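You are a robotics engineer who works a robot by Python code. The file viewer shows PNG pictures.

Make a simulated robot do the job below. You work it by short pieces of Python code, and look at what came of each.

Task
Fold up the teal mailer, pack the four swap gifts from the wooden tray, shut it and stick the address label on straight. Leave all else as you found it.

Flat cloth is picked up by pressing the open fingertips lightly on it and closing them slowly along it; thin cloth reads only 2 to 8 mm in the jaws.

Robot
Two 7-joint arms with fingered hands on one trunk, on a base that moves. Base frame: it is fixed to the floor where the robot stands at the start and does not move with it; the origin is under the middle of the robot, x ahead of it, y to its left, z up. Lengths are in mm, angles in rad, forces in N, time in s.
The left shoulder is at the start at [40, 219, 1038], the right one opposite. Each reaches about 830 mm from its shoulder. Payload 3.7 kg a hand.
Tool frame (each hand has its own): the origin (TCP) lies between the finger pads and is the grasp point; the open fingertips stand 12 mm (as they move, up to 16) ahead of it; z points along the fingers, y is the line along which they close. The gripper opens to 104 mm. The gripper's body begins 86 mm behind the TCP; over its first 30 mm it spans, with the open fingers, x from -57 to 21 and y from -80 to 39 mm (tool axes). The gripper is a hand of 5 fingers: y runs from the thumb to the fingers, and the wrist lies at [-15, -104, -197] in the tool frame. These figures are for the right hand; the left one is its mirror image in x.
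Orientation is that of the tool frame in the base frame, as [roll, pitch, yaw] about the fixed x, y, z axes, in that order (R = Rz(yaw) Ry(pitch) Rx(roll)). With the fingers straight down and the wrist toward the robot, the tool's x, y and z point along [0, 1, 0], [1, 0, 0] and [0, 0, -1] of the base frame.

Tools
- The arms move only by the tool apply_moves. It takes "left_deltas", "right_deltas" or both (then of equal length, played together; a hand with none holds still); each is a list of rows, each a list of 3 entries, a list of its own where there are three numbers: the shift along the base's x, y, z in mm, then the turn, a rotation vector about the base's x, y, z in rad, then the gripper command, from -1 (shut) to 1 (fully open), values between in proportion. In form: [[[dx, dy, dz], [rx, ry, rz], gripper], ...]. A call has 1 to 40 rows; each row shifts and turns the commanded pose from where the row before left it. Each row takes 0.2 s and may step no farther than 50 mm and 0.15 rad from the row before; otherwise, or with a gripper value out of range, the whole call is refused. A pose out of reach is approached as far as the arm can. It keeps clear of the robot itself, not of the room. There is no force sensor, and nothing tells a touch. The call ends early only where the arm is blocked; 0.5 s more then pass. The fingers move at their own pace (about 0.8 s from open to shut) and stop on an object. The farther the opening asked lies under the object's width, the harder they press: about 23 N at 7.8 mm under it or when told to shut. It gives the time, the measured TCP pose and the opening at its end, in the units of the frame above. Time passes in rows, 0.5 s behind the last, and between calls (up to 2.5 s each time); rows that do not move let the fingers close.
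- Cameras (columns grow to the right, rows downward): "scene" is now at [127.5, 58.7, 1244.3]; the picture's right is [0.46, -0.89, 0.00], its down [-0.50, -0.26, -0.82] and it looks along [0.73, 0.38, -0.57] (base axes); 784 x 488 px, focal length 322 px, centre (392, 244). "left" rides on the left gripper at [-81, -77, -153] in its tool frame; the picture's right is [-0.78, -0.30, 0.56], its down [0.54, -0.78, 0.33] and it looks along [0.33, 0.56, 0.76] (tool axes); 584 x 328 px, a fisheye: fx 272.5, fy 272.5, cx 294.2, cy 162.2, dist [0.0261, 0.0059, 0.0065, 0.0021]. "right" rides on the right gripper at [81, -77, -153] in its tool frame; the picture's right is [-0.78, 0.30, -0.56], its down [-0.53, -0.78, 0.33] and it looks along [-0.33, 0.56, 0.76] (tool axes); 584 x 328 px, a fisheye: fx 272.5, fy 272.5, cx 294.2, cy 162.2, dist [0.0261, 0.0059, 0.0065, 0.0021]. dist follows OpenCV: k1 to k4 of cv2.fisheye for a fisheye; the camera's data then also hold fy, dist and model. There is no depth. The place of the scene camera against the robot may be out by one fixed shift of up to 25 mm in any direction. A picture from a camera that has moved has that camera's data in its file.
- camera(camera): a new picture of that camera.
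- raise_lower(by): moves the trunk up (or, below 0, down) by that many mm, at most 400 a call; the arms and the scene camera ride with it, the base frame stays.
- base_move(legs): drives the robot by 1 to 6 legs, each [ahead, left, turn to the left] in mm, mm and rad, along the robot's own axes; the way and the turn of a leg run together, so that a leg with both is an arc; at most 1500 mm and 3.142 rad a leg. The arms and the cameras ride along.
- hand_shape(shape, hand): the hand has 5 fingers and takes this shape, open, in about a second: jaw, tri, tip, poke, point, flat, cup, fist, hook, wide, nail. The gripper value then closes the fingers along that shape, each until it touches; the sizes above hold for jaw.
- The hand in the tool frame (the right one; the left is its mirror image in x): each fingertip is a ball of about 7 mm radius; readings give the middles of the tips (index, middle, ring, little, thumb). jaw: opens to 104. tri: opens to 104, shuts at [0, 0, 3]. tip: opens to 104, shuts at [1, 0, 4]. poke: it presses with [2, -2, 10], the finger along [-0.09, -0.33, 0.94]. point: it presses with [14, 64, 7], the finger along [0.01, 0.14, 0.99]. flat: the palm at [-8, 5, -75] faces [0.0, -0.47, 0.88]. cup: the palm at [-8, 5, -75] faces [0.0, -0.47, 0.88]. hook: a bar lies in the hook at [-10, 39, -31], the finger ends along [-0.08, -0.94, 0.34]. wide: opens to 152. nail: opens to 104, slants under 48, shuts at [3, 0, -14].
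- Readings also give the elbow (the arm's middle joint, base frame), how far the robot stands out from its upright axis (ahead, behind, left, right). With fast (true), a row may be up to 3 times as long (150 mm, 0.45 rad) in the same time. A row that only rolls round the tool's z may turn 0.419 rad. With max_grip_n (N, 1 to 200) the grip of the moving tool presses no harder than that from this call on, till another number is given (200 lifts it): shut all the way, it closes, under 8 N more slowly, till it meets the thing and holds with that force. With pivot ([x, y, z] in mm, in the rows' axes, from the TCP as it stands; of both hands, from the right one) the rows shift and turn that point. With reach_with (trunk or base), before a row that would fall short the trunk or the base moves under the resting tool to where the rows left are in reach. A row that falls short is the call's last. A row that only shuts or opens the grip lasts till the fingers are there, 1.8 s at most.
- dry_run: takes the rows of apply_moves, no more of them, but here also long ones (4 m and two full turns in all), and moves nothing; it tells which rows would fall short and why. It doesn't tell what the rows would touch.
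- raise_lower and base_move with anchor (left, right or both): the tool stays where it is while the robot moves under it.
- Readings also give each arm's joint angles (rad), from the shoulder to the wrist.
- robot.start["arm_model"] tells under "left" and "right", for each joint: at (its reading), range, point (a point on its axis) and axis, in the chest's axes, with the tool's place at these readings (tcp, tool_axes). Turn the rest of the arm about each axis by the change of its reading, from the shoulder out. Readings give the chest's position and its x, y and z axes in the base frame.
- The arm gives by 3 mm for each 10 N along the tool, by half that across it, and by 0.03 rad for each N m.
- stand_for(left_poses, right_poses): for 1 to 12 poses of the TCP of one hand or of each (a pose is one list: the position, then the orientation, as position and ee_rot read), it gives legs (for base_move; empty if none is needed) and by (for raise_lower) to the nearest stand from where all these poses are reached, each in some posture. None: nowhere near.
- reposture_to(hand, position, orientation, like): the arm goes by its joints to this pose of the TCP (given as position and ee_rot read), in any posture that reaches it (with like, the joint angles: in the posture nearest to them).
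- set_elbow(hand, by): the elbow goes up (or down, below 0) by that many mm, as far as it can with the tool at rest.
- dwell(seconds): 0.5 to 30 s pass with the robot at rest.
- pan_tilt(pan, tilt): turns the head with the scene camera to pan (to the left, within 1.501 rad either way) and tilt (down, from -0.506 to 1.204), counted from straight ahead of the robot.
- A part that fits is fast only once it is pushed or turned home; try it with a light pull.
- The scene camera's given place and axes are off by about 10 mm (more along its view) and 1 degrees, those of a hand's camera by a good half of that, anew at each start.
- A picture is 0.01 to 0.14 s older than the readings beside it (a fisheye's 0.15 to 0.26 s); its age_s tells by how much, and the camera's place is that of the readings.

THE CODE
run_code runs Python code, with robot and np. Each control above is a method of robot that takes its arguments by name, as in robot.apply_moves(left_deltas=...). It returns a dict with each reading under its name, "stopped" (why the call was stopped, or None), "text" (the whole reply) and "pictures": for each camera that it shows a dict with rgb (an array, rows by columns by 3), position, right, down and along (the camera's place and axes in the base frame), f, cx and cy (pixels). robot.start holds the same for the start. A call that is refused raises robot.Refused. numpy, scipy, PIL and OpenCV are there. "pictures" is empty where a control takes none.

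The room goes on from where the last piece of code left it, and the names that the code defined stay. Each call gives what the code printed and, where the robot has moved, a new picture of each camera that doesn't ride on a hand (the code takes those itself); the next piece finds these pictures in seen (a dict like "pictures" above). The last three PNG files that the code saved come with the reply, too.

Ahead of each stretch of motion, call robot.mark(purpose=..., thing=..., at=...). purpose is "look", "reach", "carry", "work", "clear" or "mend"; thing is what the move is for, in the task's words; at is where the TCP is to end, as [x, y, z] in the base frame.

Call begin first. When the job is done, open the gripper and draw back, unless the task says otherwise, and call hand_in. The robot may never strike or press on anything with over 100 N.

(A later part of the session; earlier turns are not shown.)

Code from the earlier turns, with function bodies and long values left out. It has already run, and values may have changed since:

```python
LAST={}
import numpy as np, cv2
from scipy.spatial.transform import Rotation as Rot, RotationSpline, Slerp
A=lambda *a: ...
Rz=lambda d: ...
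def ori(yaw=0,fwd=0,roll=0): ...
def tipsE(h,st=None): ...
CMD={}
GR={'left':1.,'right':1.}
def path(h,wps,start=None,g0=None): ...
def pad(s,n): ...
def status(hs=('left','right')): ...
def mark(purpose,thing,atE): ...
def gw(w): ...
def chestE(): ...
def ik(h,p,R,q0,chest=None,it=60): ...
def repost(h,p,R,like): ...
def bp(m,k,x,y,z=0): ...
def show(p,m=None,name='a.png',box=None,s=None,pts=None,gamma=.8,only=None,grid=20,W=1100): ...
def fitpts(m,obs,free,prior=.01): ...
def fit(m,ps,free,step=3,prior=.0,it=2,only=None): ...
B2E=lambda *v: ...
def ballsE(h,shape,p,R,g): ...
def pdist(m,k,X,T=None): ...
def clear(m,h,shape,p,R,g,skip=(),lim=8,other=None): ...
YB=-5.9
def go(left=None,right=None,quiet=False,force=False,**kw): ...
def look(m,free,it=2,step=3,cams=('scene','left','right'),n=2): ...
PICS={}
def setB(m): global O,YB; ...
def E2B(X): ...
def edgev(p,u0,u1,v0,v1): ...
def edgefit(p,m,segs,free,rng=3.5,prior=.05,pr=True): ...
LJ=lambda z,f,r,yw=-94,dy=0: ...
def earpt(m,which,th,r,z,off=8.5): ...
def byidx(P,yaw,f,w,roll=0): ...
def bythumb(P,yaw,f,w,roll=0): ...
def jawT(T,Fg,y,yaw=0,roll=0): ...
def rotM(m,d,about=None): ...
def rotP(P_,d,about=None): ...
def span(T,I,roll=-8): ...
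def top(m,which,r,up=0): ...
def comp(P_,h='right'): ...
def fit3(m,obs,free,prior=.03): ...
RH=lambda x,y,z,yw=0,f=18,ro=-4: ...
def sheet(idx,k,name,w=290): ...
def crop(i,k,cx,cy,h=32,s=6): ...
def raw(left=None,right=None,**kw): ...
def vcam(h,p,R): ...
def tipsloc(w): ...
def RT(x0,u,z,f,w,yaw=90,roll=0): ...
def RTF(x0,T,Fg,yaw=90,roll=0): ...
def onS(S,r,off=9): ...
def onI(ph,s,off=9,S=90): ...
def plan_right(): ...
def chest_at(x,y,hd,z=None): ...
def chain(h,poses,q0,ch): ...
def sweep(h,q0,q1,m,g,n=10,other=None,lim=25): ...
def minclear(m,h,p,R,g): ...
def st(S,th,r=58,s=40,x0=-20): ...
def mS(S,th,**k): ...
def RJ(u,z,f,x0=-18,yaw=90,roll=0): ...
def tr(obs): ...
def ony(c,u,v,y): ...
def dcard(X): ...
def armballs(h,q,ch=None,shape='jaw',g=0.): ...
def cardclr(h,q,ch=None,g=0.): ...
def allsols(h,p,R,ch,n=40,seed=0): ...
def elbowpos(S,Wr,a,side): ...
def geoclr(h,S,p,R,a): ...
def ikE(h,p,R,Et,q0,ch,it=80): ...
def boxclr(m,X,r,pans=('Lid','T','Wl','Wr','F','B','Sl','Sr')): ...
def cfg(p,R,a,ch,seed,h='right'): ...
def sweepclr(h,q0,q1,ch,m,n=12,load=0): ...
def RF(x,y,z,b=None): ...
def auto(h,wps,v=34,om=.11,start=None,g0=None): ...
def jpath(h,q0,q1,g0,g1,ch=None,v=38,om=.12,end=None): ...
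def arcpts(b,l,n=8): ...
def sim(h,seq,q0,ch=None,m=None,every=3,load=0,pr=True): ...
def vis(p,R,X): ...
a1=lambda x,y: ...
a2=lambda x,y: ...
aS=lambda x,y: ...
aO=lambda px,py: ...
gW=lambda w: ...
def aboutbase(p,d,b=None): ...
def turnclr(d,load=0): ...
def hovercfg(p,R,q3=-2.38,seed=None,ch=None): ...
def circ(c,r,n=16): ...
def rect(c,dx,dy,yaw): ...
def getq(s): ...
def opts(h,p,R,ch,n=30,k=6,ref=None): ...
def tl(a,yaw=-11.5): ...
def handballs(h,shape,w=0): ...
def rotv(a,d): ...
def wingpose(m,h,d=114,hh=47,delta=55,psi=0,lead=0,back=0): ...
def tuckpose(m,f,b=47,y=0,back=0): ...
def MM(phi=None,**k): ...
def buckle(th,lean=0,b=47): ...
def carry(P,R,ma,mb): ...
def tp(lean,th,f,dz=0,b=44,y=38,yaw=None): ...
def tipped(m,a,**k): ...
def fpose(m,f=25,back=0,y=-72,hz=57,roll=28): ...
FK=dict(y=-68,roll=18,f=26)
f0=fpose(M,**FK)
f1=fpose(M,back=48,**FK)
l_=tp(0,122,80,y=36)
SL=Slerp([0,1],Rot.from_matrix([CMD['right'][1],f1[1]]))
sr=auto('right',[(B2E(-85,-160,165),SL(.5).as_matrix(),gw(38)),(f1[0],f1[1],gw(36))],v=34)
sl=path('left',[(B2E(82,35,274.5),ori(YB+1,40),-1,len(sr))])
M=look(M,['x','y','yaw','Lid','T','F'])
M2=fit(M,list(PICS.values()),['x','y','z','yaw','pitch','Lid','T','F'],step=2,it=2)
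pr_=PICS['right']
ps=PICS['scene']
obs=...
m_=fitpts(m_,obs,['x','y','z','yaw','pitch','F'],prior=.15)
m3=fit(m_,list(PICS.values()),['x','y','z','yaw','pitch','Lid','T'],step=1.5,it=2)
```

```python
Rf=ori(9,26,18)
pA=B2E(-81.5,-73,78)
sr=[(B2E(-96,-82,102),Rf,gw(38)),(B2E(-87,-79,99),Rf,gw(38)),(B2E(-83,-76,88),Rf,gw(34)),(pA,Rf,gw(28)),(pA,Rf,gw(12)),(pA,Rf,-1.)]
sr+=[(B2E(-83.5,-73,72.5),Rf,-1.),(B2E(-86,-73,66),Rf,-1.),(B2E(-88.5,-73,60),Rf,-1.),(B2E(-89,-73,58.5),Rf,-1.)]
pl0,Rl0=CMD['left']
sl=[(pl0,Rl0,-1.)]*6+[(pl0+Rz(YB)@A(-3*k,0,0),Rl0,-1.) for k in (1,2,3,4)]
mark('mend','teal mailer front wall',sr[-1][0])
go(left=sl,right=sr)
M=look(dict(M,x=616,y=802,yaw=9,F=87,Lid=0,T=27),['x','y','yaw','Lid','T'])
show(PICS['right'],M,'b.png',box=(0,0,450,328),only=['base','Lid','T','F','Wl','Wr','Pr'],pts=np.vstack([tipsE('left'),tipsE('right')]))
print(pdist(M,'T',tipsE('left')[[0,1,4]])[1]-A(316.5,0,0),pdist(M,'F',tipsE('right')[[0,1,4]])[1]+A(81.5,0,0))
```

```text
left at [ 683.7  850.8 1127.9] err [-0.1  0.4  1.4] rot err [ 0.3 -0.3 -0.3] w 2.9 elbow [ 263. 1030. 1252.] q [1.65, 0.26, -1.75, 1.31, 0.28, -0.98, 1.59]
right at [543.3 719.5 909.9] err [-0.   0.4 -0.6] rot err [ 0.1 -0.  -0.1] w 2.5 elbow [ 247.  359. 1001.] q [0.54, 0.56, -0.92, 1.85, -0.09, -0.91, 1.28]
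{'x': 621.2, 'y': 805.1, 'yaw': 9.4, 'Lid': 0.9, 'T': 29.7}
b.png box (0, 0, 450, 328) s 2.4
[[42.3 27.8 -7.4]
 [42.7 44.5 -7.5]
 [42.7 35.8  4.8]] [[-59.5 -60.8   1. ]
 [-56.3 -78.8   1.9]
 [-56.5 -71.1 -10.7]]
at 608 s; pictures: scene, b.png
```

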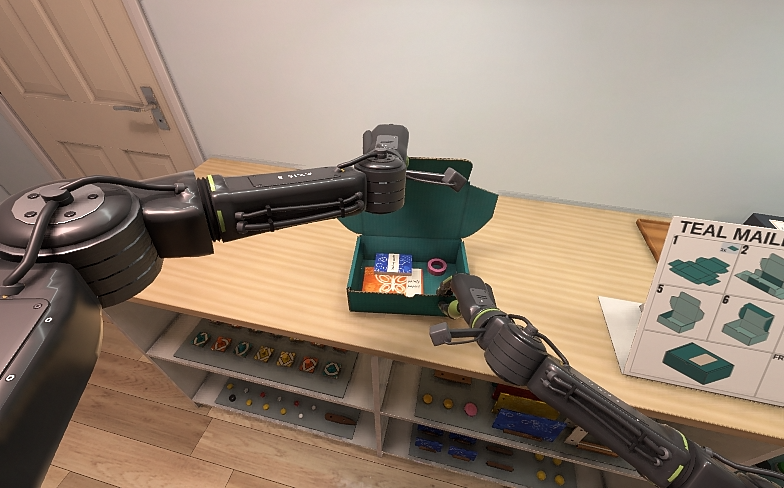

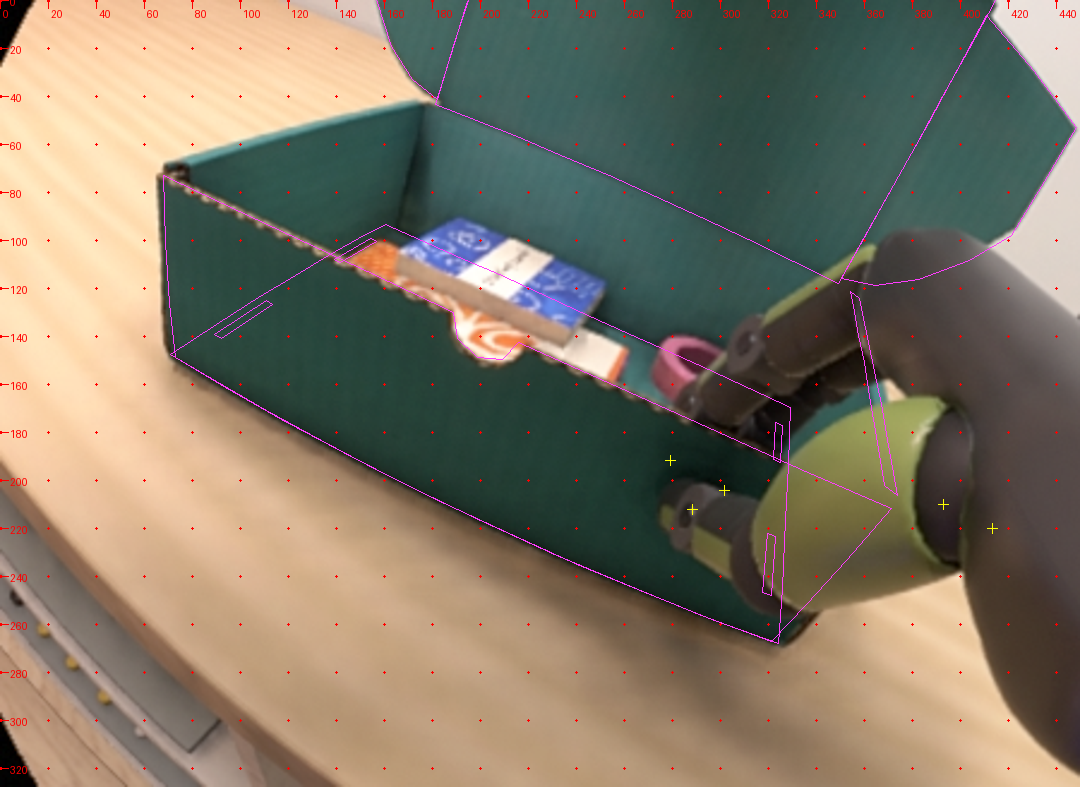

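```python
setB(M)
TK=dict(b=42.5,y=36,yaw=YB+.5)
S=[tp(4,45,50,1,**TK)+(2,),tp(4,60,59,2,**TK)+(2,),tp(4,75,66,2,**TK)+(2,),tp(4,90,72,2,**TK)+(2,)]
sl=auto('left',S)
sr=[(CMD['right'][0]-A(0,0,1),CMD['right'][1],-1.)]
mark('work','teal mailer tuck flap',S[-1][0])
go(left=sl,right=sr)
M1=look(dict(M,T=88,Lid=-8),['x','y','yaw','Lid','T'])
show(PICS['left'],M1,'a.png',box=(100,0,584,328),only=['base','Lid','T','F','Wl','Wr'],pts=tipsE('left'))
show(PICS['right'],M1,'b.png',box=(0,0,450,328),only=['base','Lid','T','F','Wl','Wr','Pr'],pts=np.vstack([tipsE('left'),tipsE('right')]))
print(pdist(M1,'T',tipsE('left')[[0,1,4]])[1]-A(316.5,0,0))
```

```text
left at [ 684.4  850.1 1095.2] err [ 0.  -1.9  3.2] rot err [ 0.2 -0.4 -0.6] w 2.3 elbow [ 262. 1011. 1168.] q [1.38, 0.2, -1.87, 1.19, -0.63, -1.2, 2.16]
right at [543.1 718.1 909.9] err [-0.2 -1.   0.4] rot err [ 0.1 -0.1 -0. ] w 2.3 elbow [ 249.  356. 1001.] q [0.54, 0.56, -0.92, 1.84, -0.1, -0.9, 1.28]
{'x': 620.3, 'y': 802.6, 'yaw': 9.8, 'Lid': -9.9, 'T': 90.0}
a.png box (100, 0, 584, 328) s 2.3
b.png box (0, 0, 450, 328) s 2.4
[[43.7 28.8 -4.7]
 [44.4 44.8 -4.4]
 [46.3 36.4  6.5]]
at 610 s; pictures: scene, a.png, b.png
```

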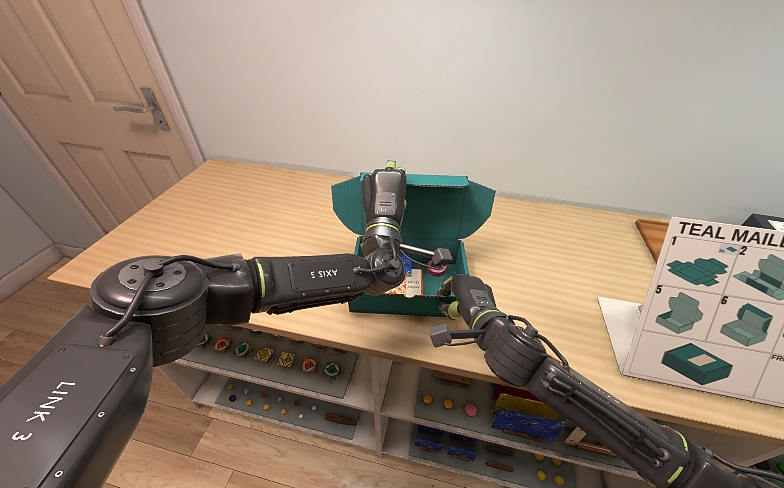

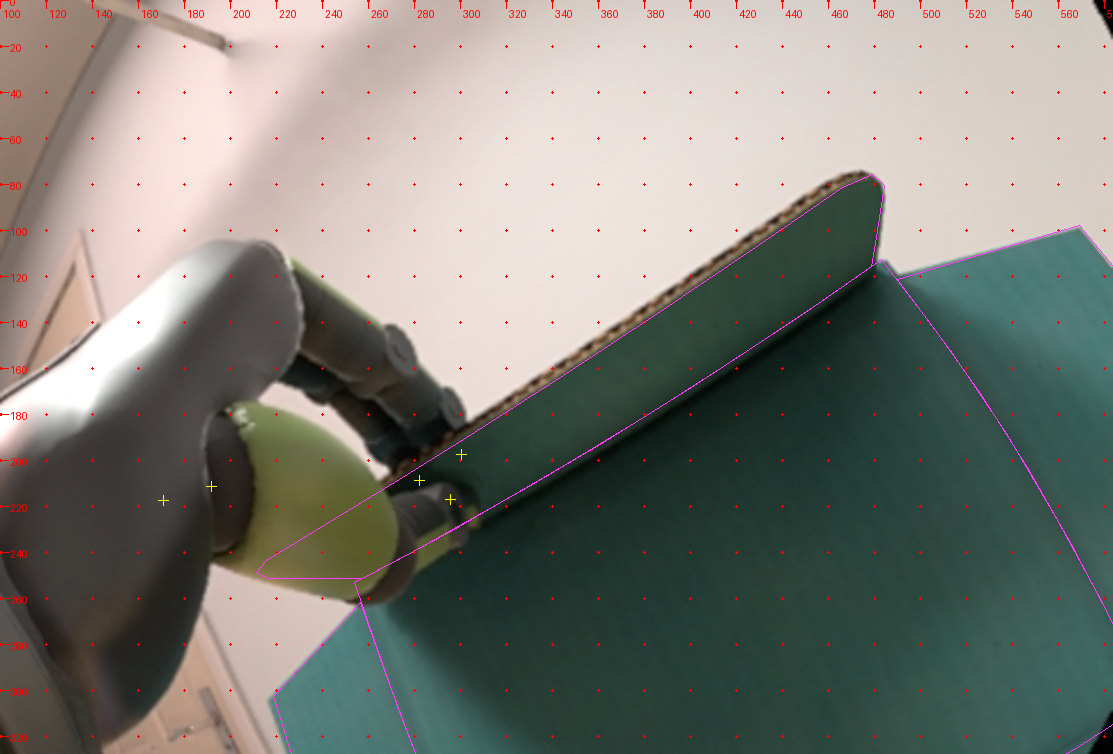

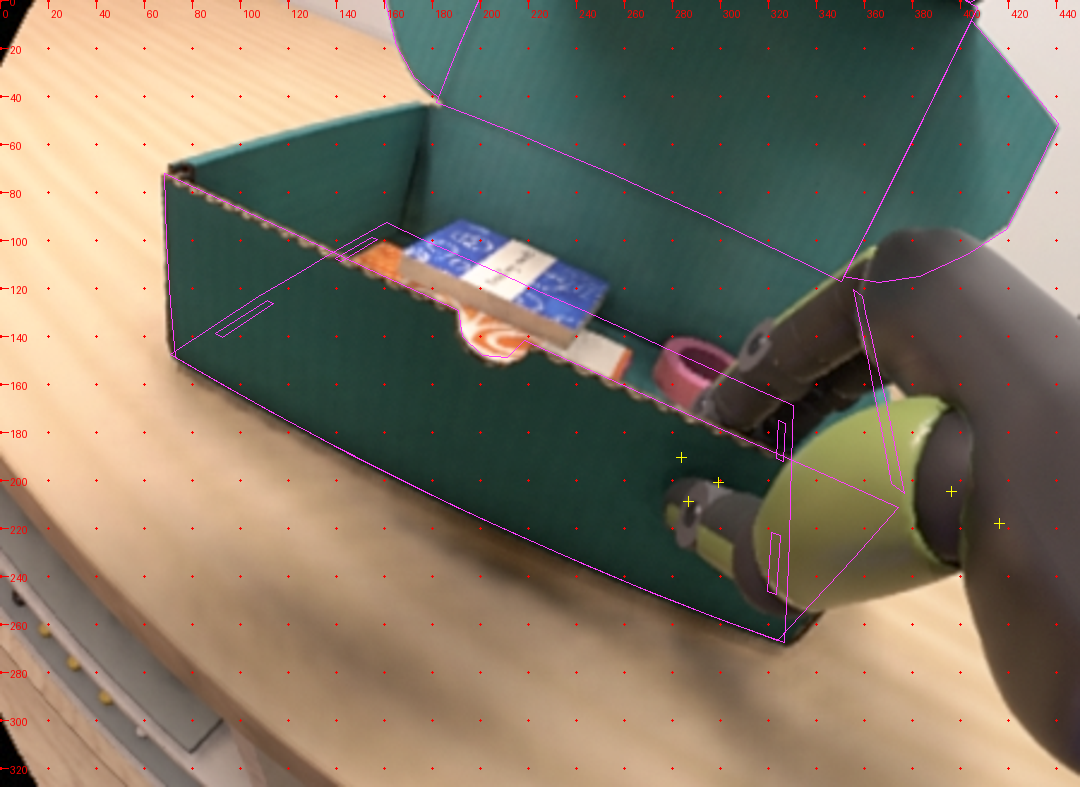

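```python
M=dict(M1); setB(M); TK=dict(b=44.5,y=36.5,yaw=YB)
print(E2B(CMD['left'][0]),E2B(tp(4,90,72,2,**TK)[0]))
S=[tp(3,101,76,2,**TK)+(2,),tp(2,112,80,2,**TK)+(2,)]
sl=auto('left',S)
print(clear(buckle(112,2,44),'left','tri',*sl[-1],skip=['T'],lim=25,other=('right','tri',*CMD['right'],-1)))
go(left=sl)
M1=look(dict(M,T=110,Lid=-11),['x','y','yaw','Lid','T'])
show(PICS['left'],M1,'a.png',box=(100,0,584,328),only=['base','Lid','T','F','Wl','Wr'],pts=tipsE('left'))
print(pdist(M1,'T',tipsE('left')[[0,1,4]])[1]-A(316.5,0,0))
```

```text
[ 71.5  37.8 240. ] [ 69.9  36.5 240.5]
['HANDS camera-palm 21']
left at [ 690.1  850.7 1081. ] err [ 1.2 -0.8  5.5] rot err [ 0.1 -0.9 -0.1] w 2.8 elbow [ 267.  987. 1144.] q [1.29, 0.12, -1.91, 0.98, -0.81, -1.27, 2.33]
{'x': 621.3, 'y': 803.9, 'yaw': 9.7, 'Lid': -10.9, 'T': 111.5}
a.png box (100, 0, 584, 328) s 2.3
[[39.6 27.4 -6.6]
 [40.5 43.4 -6.4]
 [44.8 35.5  5.4]]
at 612 s; pictures: scene, a.png
```

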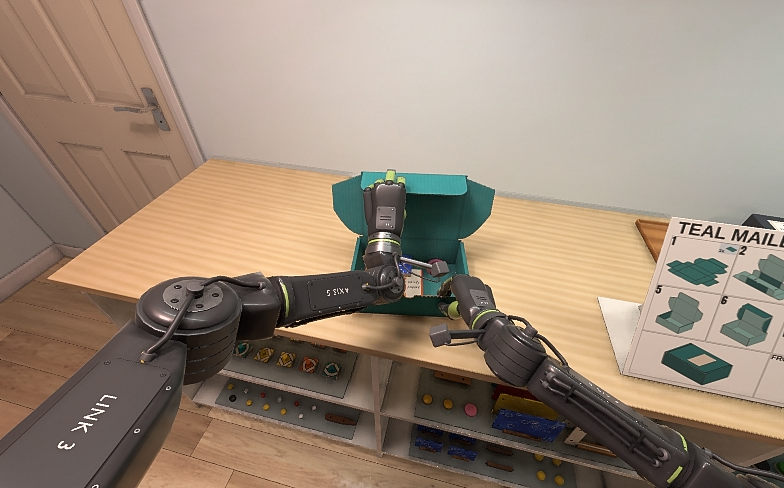

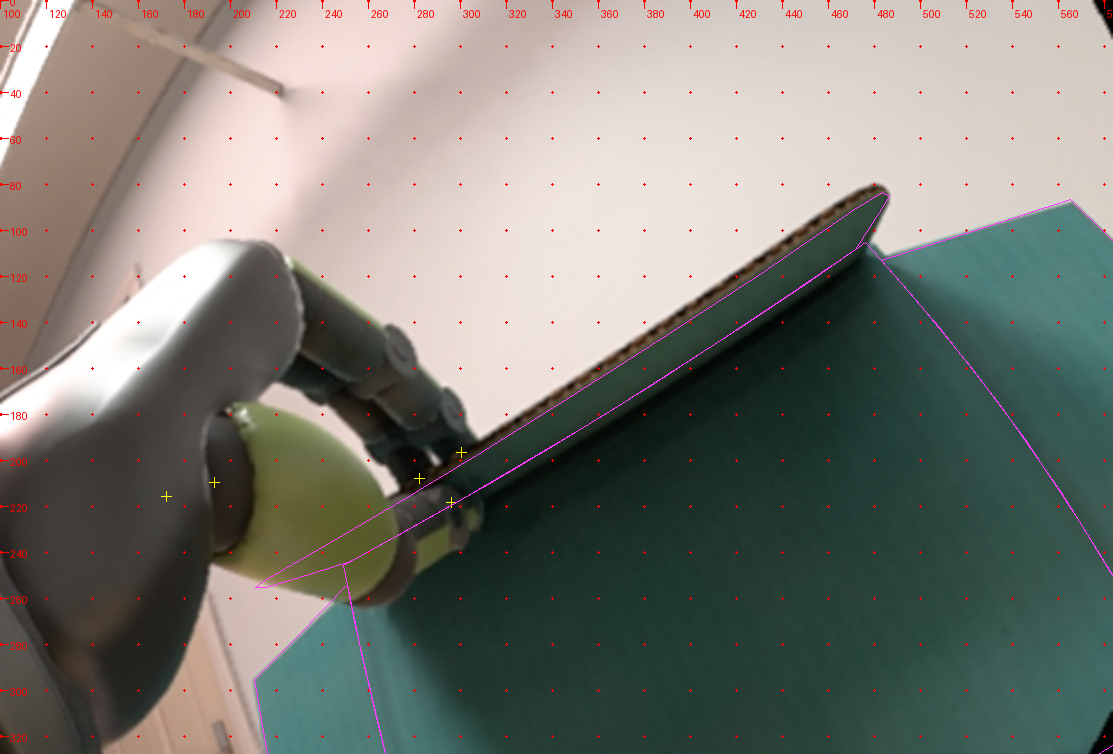

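```python
M=dict(M1); setB(M)
def tq(L,th,f,b=42,y=35.5,back=0): P_=tuckpose(dict(M,Lid=L,T=th),f,b=b,y=y,back=back); return P_
S=[(*tq(-4,98,78),-1,2),(*tq(4,84,76),-1,2),(*tq(11,74,75),-1,2),(*tq(11,74,75),gw(20),1),(*tq(11,74,75),gw(34),1)]
sl=auto('left',S,v=25)
for a_ in sl: print(E2B(a_[0]).round(0),clear(dict(M,Lid=11,T=74),'left','tri',*a_,skip=['T'],lim=20,other=('right','tri',*CMD['right'],-1)))
mark('clear','teal mailer tuck flap',S[-1][0])
go(left=sl)
M1=look(dict(M,T=74,Lid=11),['x','y','yaw','Lid','T'])
show(PICS['left'],M1,'a.png',box=(100,0,584,328),only=['base','Lid','T','F','Wl','Wr'],pts=tipsE('left'))
show(PICS['right'],M1,'b.png',box=(0,0,584,328),only=['base','Lid','T','F','Wl','Wr','Pr'],pts=np.vstack([tipsE('left'),tipsE('right')]))
print(pdist(M1,'T',tipsE('left')[[0,1,4]])[1]-A(316.5,0,0))
```

```text
[ 66.  36. 230.] ['Lid-thumb -6', 'HANDS camera-palm 25']
[ 56.  36. 234.] ['Lid-thumb -4', 'HANDS camera-palm 29']
[ 45.  35. 238.] ['Lid-index 6']
[ 34.  35. 240.] ['Lid-index 16', 'HANDS wrist-camera 26']
[ 22.  36. 240.] ['HANDS wrist-camera 20']
[ 15.  36. 240.] ['HANDS wrist-camera 18']
[ 15.  36. 240.] ['HANDS wrist-camera 18']
[ 15.  36. 240.] ['HANDS wrist-camera 18']
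left at [ 629.   841.2 1089.9] err [-0.9 -0.1 -2. ] rot err [-0.  -0.2 -0.1] w 33.6 elbow [ 252. 1035. 1160.] q [1.37, 0.28, -1.92, 1.44, -0.67, -1.4, 2.11]
{'x': 622.0, 'y': 804.5, 'yaw': 9.7, 'Lid': 10.1, 'T': 59.0}
a.png box (100, 0, 584, 328) s 2.3
b.png box (0, 0, 584, 328) s 1.9
[[45.5 26.6 -8.7]
 [47.6 44.1 -8.2]
 [40.4 35.1 40.5]]
at 614 s; pictures: scene, a.png, b.png
```

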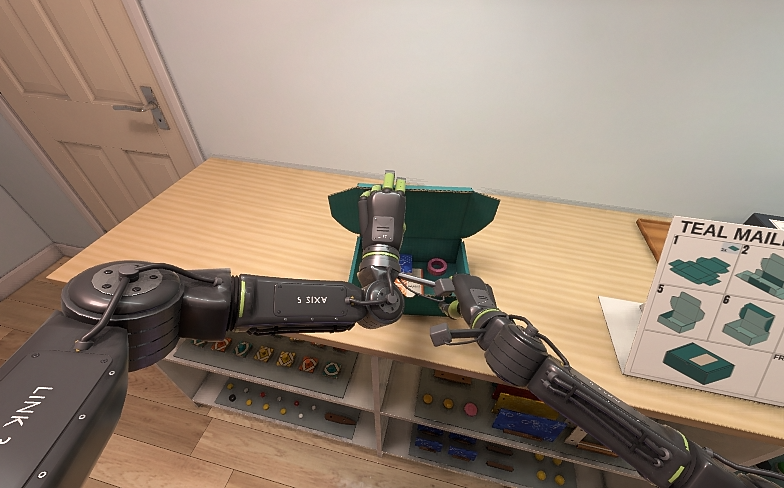

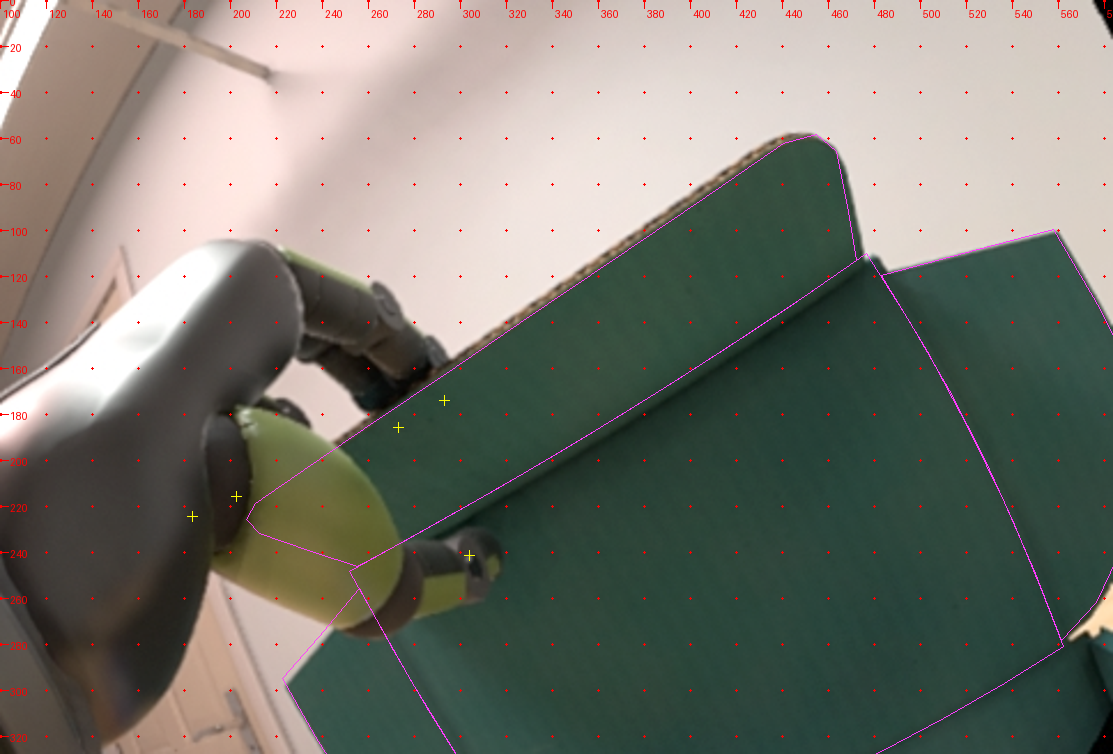

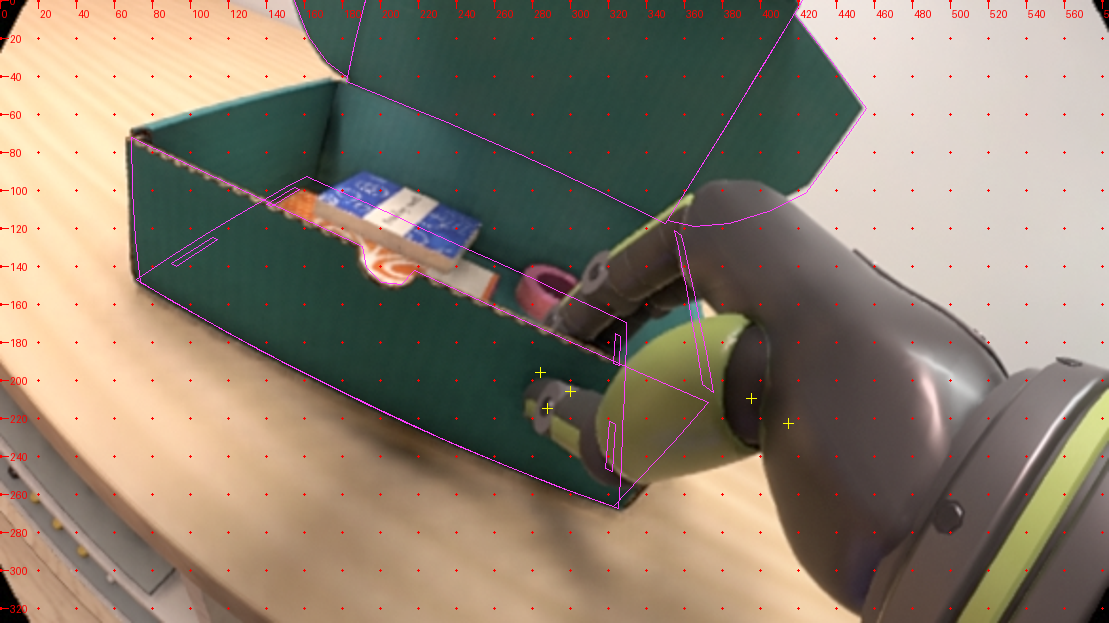

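```python
M=dict(M1); setB(M); ch=chestE()
Me=dict(M,Lid=17,T=55)
WK=dict(delta=63,d=112,hh=47)
wl=wingpose(Me,'left',psi=15,back=52,**WK); wr=wingpose(Me,'right',psi=15,back=52,**WK)
print(E2B(wl[0]),E2B(wr[0]),clear(Me,'left','tri',*wl,gw(40),lim=25),clear(Me,'right','tri',*wr,gw(40),lim=25))
pr0,Rr0=CMD['right']; SL=Slerp([0,1],Rot.from_matrix([Rr0,wr[1]]))
sr=[(pr0+Rz(YB)@A(1,0,1),Rr0,gw(12)),(pr0+Rz(YB)@A(1,0,1),Rr0,gw(28))]
sr+=auto('right',[(pr0+Rr0@A(0,4,-40),Rr0,gw(34),2),(B2E(-105,-150,135),SL(.35).as_matrix(),gw(36)),(B2E(-55,-195,205),SL(.8).as_matrix(),gw(40)),(wr[0],wr[1],gw(40))],start=sr[-1][:2],g0=gw(28),v=36)
pl0,Rl0=CMD['left']; lb=(B2E(-58,60,262),ori(YB,62))
sl=[(pl0,Rl0,GR['left'])]*4+auto('left',[(B2E(-30,38,254),ori(YB,70),gw(40),3),(lb[0],lb[1],gw(40),3)])
sl=pad(sl,len(sr))
for a_,b_ in zip(sr,sl): print(E2B(a_[0]).round(0),E2B(b_[0]).round(0),clear(Me,'right','tri',*a_,lim=10,other=('left','tri',*b_)),clear(Me,'left','tri',*b_,lim=6))
qr_=sim('right',sr,LAST['right_joint angles'],every=20)[0]; ql_=sim('left',sl,LAST['left_joint angles'],every=20)[0]
stages=[(75,0,15),(76,15,15),(76,35,10),(76,55,-5),(76,75,-20),(75,96,-33),(66,96,-33),(58,96,-33),(50,96,-33),(43,96,-33)]
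def wseq(h,m): return [(*wingpose(dict(m,Lid=180-m['B']-phi,Wl=th,Wr=th),h,psi=psi,**WK),-1) for phi,th,psi in stages]
print('right'); sim('right',auto('right',wseq('right',M),start=wr,g0=-1),qr_,every=4)
qL,e=ik('left',*wl,A([1.0,0.65,-0.85,1.5,0.6,-0.7,0.9]),ch); print(np.round(qL,2),sweepclr('left',ql_,qL,ch,Me))
sim('left',auto('left',wseq('left',M),start=wl,g0=-1),qL,every=4);
```

```text
[ 30.1 185.6 225.9] [  30.1 -185.6  225.9] [] []
[-91. -71.  58.] [ 14.  35. 240.] ['F-index -1', 'eFr-little 8', 'Sr-little 8', 'Pr-little 8', 'Ir-little 9', 'HANDS camera-wrist 18'] ['T-ring -5']
[-91. -71.  58.] [ 14.  35. 240.] ['F-ring 4', 'eFr-little 8', 'Sr-little 8', 'Pr-little 8', 'Ir-little 9', 'HANDS camera-wrist 18'] ['T-ring -5']
[-100.  -74.   77.] [ 14.  35. 240.] ['F-middle 3', 'HANDS camera-wrist 23'] ['T-ring -5']
[-105.  -83.   93.] [ 14.  35. 240.] ['HANDS palm-camera 29'] ['T-ring -5']
[-107. -101.  107.] [ -2.  35. 245.] [] []
[-107. -128.  120.] [-17.  36. 250.] [] []
[-105. -150.  135.] [-30.  38. 254.] [] []
[ -95. -168.  158.] [-41.  42. 257.] [] []
[ -77. -185.  186.] [-50.  50. 260.] [] []
[ -55. -195.  205.] [-58.  60. 262.] [] []
[ -31. -197.  215.] [-58.  60. 262.] [] []
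[  -2. -194.  223.] [-58.  60. 262.] [] []
[  30. -186.  226.] [-58.  60. 262.] [] []
12 [ 683.  627. 1078.] elb [ 310.  315. 1099.] q [0.95, 0.76, -0.81, 1.6, 0.6, -0.7, 1.01] m 0.91 j4 card 153@97 box 999 
worst card 150 box 999
12 [ 555.  854. 1114.] elb [ 228. 1093. 1197.] q [1.47, 0.49, -1.85, 1.92, -0.39, -1.48, 1.86] m 0.53 j6 card 411@98 box 999 
worst card 359 box 999
right
3 [ 698.  653. 1036.] elb [ 311.  365. 1056.] q [0.84, 0.57, -0.73, 1.53, 0.24, -0.8, 1.23] m 0.97 j2 card 164@14 box 999 
7 [ 677.  657. 1032.] elb [ 306.  420. 1026.] q [0.78, 0.37, -0.66, 1.62, -0.11, -1.24, 1.54] m 0.77 j6 card 196@11 box 999 
11 [ 661.  670. 1029.] elb [ 313.  468. 1027.] q [0.81, 0.22, -0.53, 1.56, -0.05, -1.52, 1.7] m 0.48 j6 card 206@8 box 999 
15 [ 652.  689. 1027.] elb [ 306.  502. 1021.] q [0.8, 0.1, -0.41, 1.54, -0.05, -1.61, 1.94] m 0.39 j6 card 223@8 box 999 
19 [ 635.  693. 1012.] elb [266. 495. 982.] q [0.62, 0.1, -0.4, 1.69, -0.16, -1.47, 2.13] m 0.50 j2 card 232@8 box 999 
23 [615. 690. 984.] elb [206. 465. 944.] q [0.38, 0.15, -0.46, 1.77, -0.41, -1.11, 2.33] m 0.56 j2 card 237@83 box 999 
25 [609. 689. 970.] elb [182. 459. 934.] q [0.3, 0.16, -0.47, 1.74, -0.58, -0.93, 2.47] m 0.53 j7 card 236@83 box 999 
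worst card 143 box 999
[ 1.   0.7 -0.8  1.5  0.7 -0.7  0.9] ([411, -8, 174], 'tilt 62', [[583.0, 885.0, 1077.0], [598.0, 911.0, 1054.0], [610.0, 941.0, 1054.0]])
3 [ 643.  972. 1036.] elb [ 171. 1087. 1060.] q [0.88, 0.49, -0.75, 1.43, 0.31, -0.73, 1.12] m 0.89 j2 card 540@98 box 999 
7 [ 625.  962. 1032.] elb [ 182. 1035. 1028.] q [0.8, 0.31, -0.64, 1.54, -0.09, -1.16, 1.46] m 0.71 j2 card 501@98 box 999 
11 [ 614.  944. 1029.] elb [ 205.  995. 1032.] q [0.84, 0.16, -0.52, 1.49, -0.03, -1.45, 1.63] m 0.55 j6 card 514@98 box 999 
15 [ 611.  924. 1027.] elb [ 212.  962. 1027.] q [0.82, 0.05, -0.4, 1.47, -0.04, -1.56, 1.87] m 0.45 j2 card 520@97 box 999 
19 [ 597.  914. 1012.] elb [172. 953. 986.] q [0.64, 0.04, -0.39, 1.62, -0.13, -1.41, 2.05] m 0.44 j2 card 515@97 box 999 
23 [577. 911. 984.] elb [106. 955. 946.] q [0.4, 0.1, -0.44, 1.71, -0.36, -1.03, 2.23] m 0.50 j2 card 506@97 box 999 
25 [571. 910. 970.] elb [ 81. 949. 935.] q [0.31, 0.1, -0.44, 1.68, -0.52, -0.84, 2.36] m 0.50 j2 card 500@97 box 999 
worst card 500 box 999
at 614 s; pictures: none, as the robot has not moved
```

```python
SLl=Slerp([0,1],Rot.from_matrix([ori(YB,70),wl[1]]))
sl=[(pl0,Rl0,GR['left'])]*3+auto('left',[(B2E(-30,40,254),ori(YB,70),gw(40),3),(B2E(-58,95,262),SLl(.3).as_matrix(),gw(40)),(B2E(-40,170,252),SLl(.7).as_matrix(),gw(40)),(wl[0],wl[1],gw(40))],om=.125)
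n=max(len(sl),len(sr)); sl=pad(sl,n); sr=pad(sr,n)
for a_,b_ in zip(sr,sl): print(E2B(b_[0]).round(0),clear(Me,'right','tri',*a_,lim=0,other=('left','tri',*b_)),clear(Me,'left','tri',*b_,lim=15))
ql_=sim('left',sl,LAST['left_joint angles'],every=4)[0]
sim('left',auto('left',wseq('left',M),start=wl,g0=-1),ql_,every=4);
```

```text
[ 14.  35. 240.] ['F-index -1', 'HANDS camera-wrist 18'] ['T-ring -5']
[ 14.  35. 240.] ['HANDS camera-wrist 18'] ['T-ring -5']
[ 14.  35. 240.] ['HANDS camera-wrist 23'] ['T-ring -5']
[ -2.  36. 245.] ['HANDS camera-camera 27'] ['T-ring 7']
[-16.  38. 250.] ['HANDS camera-camera 19'] []
[-30.  40. 254.] ['HANDS camera-camera 27'] []
[-44.  51. 258.] [] []
[-55.  72. 261.] [] []
[-58.  95. 262.] [] []
[-53. 120. 260.] [] []
[-46. 149. 257.] [] []
[-40. 170. 252.] [] []
[-27. 181. 246.] [] []
[ -1. 186. 237.] [] []
[ 30. 186. 226.] [] []
3 [ 614.  840. 1097.] elb [ 252. 1046. 1168.] q [1.39, 0.32, -1.9, 1.55, -0.63, -1.43, 2.05] m 0.58 j6 card 364@98 box 999 
7 [ 555.  867. 1113.] elb [ 214. 1110. 1195.] q [1.47, 0.56, -1.85, 1.93, -0.43, -1.4, 1.97] m 0.58 j4 card 432@98 box 999 
11 [ 554.  965. 1104.] elb [ 128. 1182. 1233.] q [1.61, 0.92, -1.82, 1.93, -0.06, -0.78, 2.04] m 0.59 j4 card 564@98 box 999 
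14 [ 620.  993. 1078.] elb [ 165. 1157. 1253.] q [1.7, 0.77, -1.95, 1.49, 0.31, -0.32, 1.97] m 0.61 j3 card 591@98 box 999 
worst card 359 box 999
3 [ 643.  972. 1036.] elb [ 193. 1134. 1208.] q [1.5, 0.66, -1.79, 1.43, 0.18, -0.57, 2.08] m 0.78 j3 card 540@98 box 999 
7 [ 625.  962. 1032.] elb [ 213. 1112. 1198.] q [1.47, 0.57, -1.71, 1.54, 0.28, -1.08, 2.25] m 0.75 j7 card 501@98 box 999 
11 [ 614.  944. 1029.] elb [ 225. 1097. 1197.] q [1.46, 0.51, -1.58, 1.49, 0.6, -1.24, 2.36] m 0.65 j7 card 514@98 box 999 
15 [ 611.  924. 1027.] elb [ 228. 1090. 1182.] q [1.4, 0.48, -1.46, 1.47, 0.71, -1.29, 2.59] m 0.41 j7 card 520@97 box 999 
19 [ 597.  914. 1012.] elb [ 210. 1101. 1147.] q [1.26, 0.53, -1.43, 1.62, 0.45, -1.27, 2.89] m 0.11 j7 card 515@97 box 999 
23 [577. 911. 984.] elb [ 163. 1093. 1058.] q [0.89, 0.53, -1.23, 1.71, -0.12, -1.2, 2.98] m 0.02 j7 card 506@97 box 999 
25 [571. 910. 970.] elb [ 133. 1073. 1013.] q [0.69, 0.48, -1.08, 1.68, -0.4, -1.1, 2.98] m 0.02 j7 card 500@97 box 999 
worst card 500 box 999
at 614 s; pictures: none, as the robot has not moved
```

```python
for mid,t in ((B2E(-62,130,268),.45),(B2E(-55,170,270),.7),(B2E(-60,150,285),.55)):
    s_=[(pl0,Rl0,GR['left'])]*3+auto('left',[(B2E(-30,40,254),ori(YB,70),gw(40),3),(B2E(-58,85,263),SLl(.25).as_matrix(),gw(40)),(mid,SLl(t).as_matrix(),gw(40))],om=.125)
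    q_=sim('left',s_,LAST['left_joint angles'],every=40,pr=False)[0]
    for back in (52,62):
        w_=wingpose(Me,'left',psi=15,back=back,**WK); qL,e=ik('left',*w_,A([1.0,0.65,-0.85,1.5,0.6,-0.7,0.9]),ch)
        print(E2B(mid).round(0),back,len(s_),sweepclr('left',q_,qL,ch,Me))
```

```text
[-62. 130. 268.] 52 10 ([506, 23, 191], 'tilt 54', [[569.0, 934.0, 1102.0], [590.0, 945.0, 1089.0], [607.0, 961.0, 1081.0]])
[-62. 130. 268.] 62 10 ([507, 25, 195], 'tilt 54', [[567.0, 935.0, 1103.0], [587.0, 947.0, 1091.0], [603.0, 965.0, 1086.0]])
[-55. 170. 270.] 52 12 ([554, 31, 191], 'tilt 46', [[568.0, 959.0, 1120.0], [592.0, 961.0, 1113.0], [609.0, 971.0, 1101.0]])
[-55. 170. 270.] 62 12 ([556, 39, 195], 'tilt 46', [[567.0, 961.0, 1120.0], [588.0, 963.0, 1116.0], [605.0, 974.0, 1105.0]])
[-60. 150. 285.] 52 11 ([533, 31, 191], 'tilt 50', [[567.0, 946.0, 1124.0], [590.0, 952.0, 1111.0], [608.0, 966.0, 1096.0]])
[-60. 150. 285.] 62 11 ([535, 39, 195], 'tilt 50', [[565.0, 947.0, 1125.0], [587.0, 954.0, 1113.0], [603.0, 969.0, 1101.0]])
at 614 s; pictures: none, as the robot has not moved
```

```python
status()
sl=[(pl0,Rl0,GR['left'])]*3+auto('left',[(B2E(-30,40,254),ori(YB,70),gw(40),3),(B2E(-58,85,263),SLl(.25).as_matrix(),gw(40)),(B2E(-55,170,270),SLl(.7).as_matrix(),gw(40))],om=.125)
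wl=wingpose(Me,'left',psi=15,back=62,**WK); wr=wingpose(Me,'right',psi=15,back=62,**WK)
SL=Slerp([0,1],Rot.from_matrix([Rr0,wr[1]]))
sr=[(pr0+Rz(YB)@A(1,0,1),Rr0,gw(12)),(pr0+Rz(YB)@A(1,0,1),Rr0,gw(28))]
sr+=auto('right',[(pr0+Rr0@A(0,4,-40),Rr0,gw(34),2),(B2E(-105,-150,135),SL(.35).as_matrix(),gw(36)),(B2E(-55,-198,208),SL(.8).as_matrix(),gw(40)),(wr[0],wr[1],gw(40))],start=sr[-1][:2],g0=gw(28),v=36)
mark('reach','teal mailer lid wings',wl[0])
go(left=sl,right=sr)
M=look(Me,['x','y','yaw','Lid','T'])
show(PICS['scene'],M,'a.png',only=['base','Lid','T','F','Wl','Wr'])
qL,e=ik('left',*wl,A([1.0,0.65,-0.85,1.5,0.6,-0.7,0.9]),chestE()); print(sweepclr('left',A(LAST['left_joint angles']),qL,chestE(),M))
```

```text
left at [ 629.   841.2 1089.9] err [-0.9 -0.1 -2. ] rot err [-0.  -0.2 -0.1] w 33.6 elbow [ 252. 1035. 1160.] q [1.37, 0.28, -1.92, 1.44, -0.67, -1.4, 2.11]
right at [543.  719.1 909. ] err [-0.3 -0.  -0.5] rot err [ 0.1 -0.1 -0.1] w 2.0 elbow [246. 358. 998.] q [0.54, 0.56, -0.92, 1.85, -0.09, -0.91, 1.28]
left at [ 539.3  965.3 1120.6] err [ 0.1  2.5 -1.4] rot err [-0.3 -0.3  0.1] w 39.3 elbow [ 113. 1187. 1237.] q [1.61, 0.95, -1.78, 2.0, -0.01, -0.82, 1.99]
right at [ 677.9  621.6 1086.6] err [-1.1  0.1  1. ] rot err [-0.1  0.1  0.2] w 39.9 elbow [ 305.  310. 1104.] q [0.93, 0.78, -0.78, 1.62, 0.63, -0.71, 0.99]
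{'x': 625.2, 'y': 802.3, 'yaw': 11.0, 'Lid': 10.7, 'T': 56.3}
a.png box (307, 163, 519, 334) s 5.1
([556, 37, 197], 'tilt 47', [[568.0, 961.0, 1119.0], [589.0, 964.0, 1113.0], [605.0, 975.0, 1103.0]])
at 619 s; pictures: scene, a.png
```

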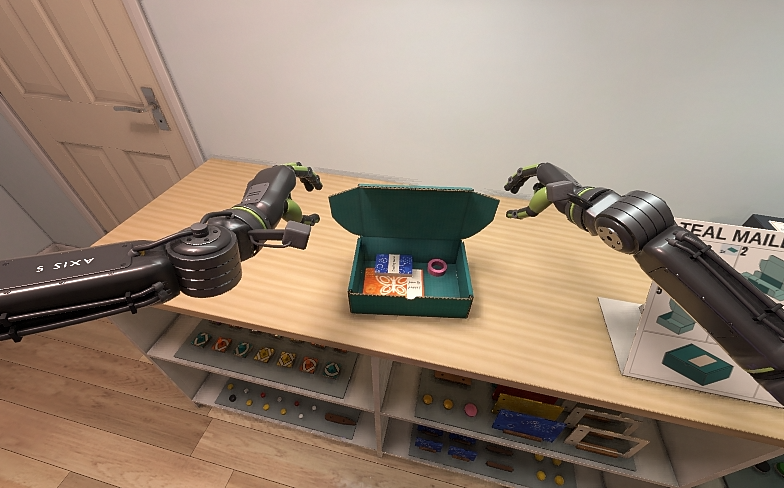

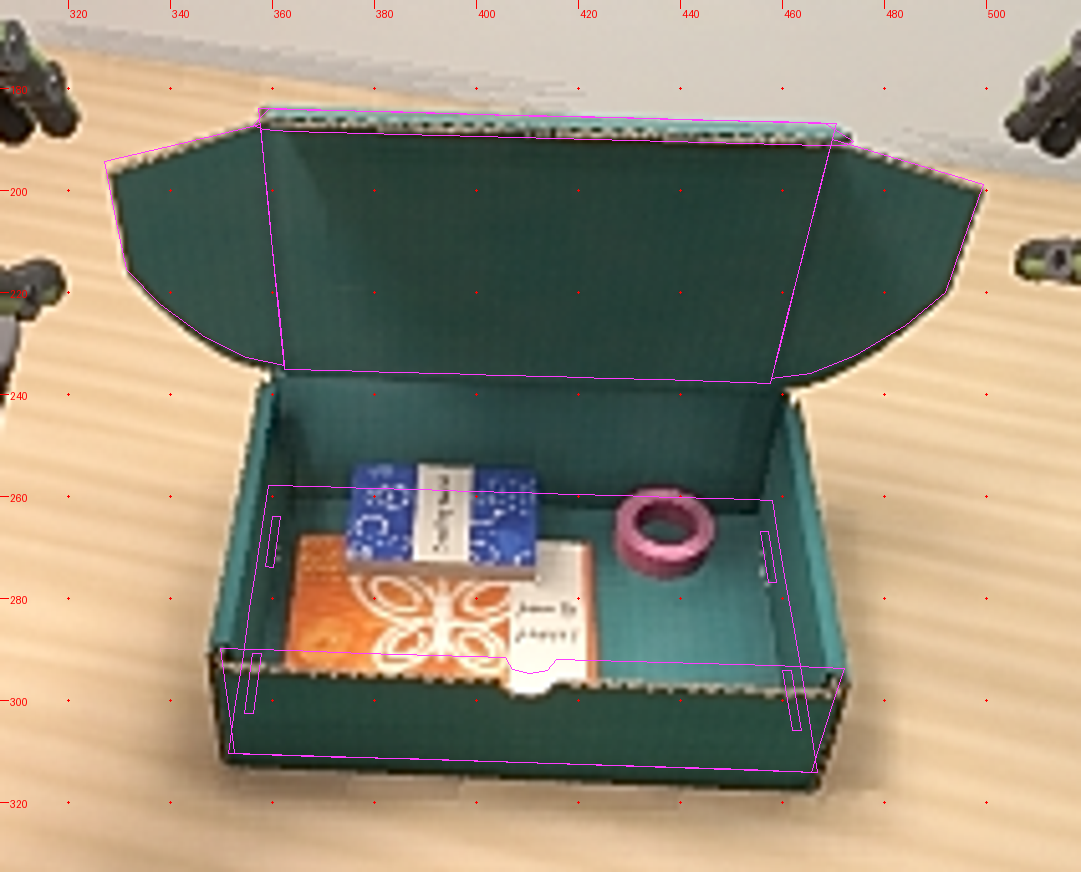

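```python
M=fit(dict(M,x=620,Lid=12),list(PICS.values()),['x','y','yaw','Lid','T','F'],step=3,it=3); setB(M)
wl=wingpose(M,'left',psi=15,back=60,**WK); qL,e=ik('left',*wl,qL,chestE()); print(sweepclr('left',A(LAST['left_joint angles']),qL,chestE(),M))
PPREV=dict(PICS)
mark('reach','teal mailer lid wings',wl[0])
repost('left',*wl,qL)
M=look(M,['x','y','yaw','Lid','T','F'],n=4,it=3)
show(PICS['scene'],M,'a.png',only=['base','Lid','T','F','Wl','Wr'])
show(PICS['left'],M,'b.png',box=(200,0,584,328),only=['base','Lid','T','F','Wl','Wr','Pl','Pr'],pts=tipsE('left'))
show(PICS['right'],M,'c.png',box=(0,0,384,328),only=['base','Lid','T','F','Wl','Wr','Pl','Pr'],pts=tipsE('right'))
```

```text
{'x': 623.1, 'y': 801.5, 'yaw': 11.0, 'Lid': 10.3, 'T': 56.0, 'F': 88.9}
([556, 37, 216], 'tilt 47', [[576.0, 971.0, 1124.0], [602.0, 979.0, 1121.0], [620.0, 986.0, 1110.0]])
None
left at [ 631.6  995.8 1090.6] err [0.4 0.  0.9] rot err [ 0.1 -0.  -0. ] w 39.3 elbow [ 172. 1126. 1123.] q [1.1, 0.62, -0.86, 1.4, 0.82, -0.79, 0.82]
{'x': 622.0, 'y': 802.3, 'yaw': 10.9, 'Lid': 10.5, 'T': 53.9, 'F': 92.2}
a.png box (306, 163, 519, 334) s 5.1
b.png box (200, 0, 584, 328) s 2.7
c.png box (0, 0, 384, 328) s 2.7
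at 622 s; pictures: scene, a.png, b.png, c.png
```

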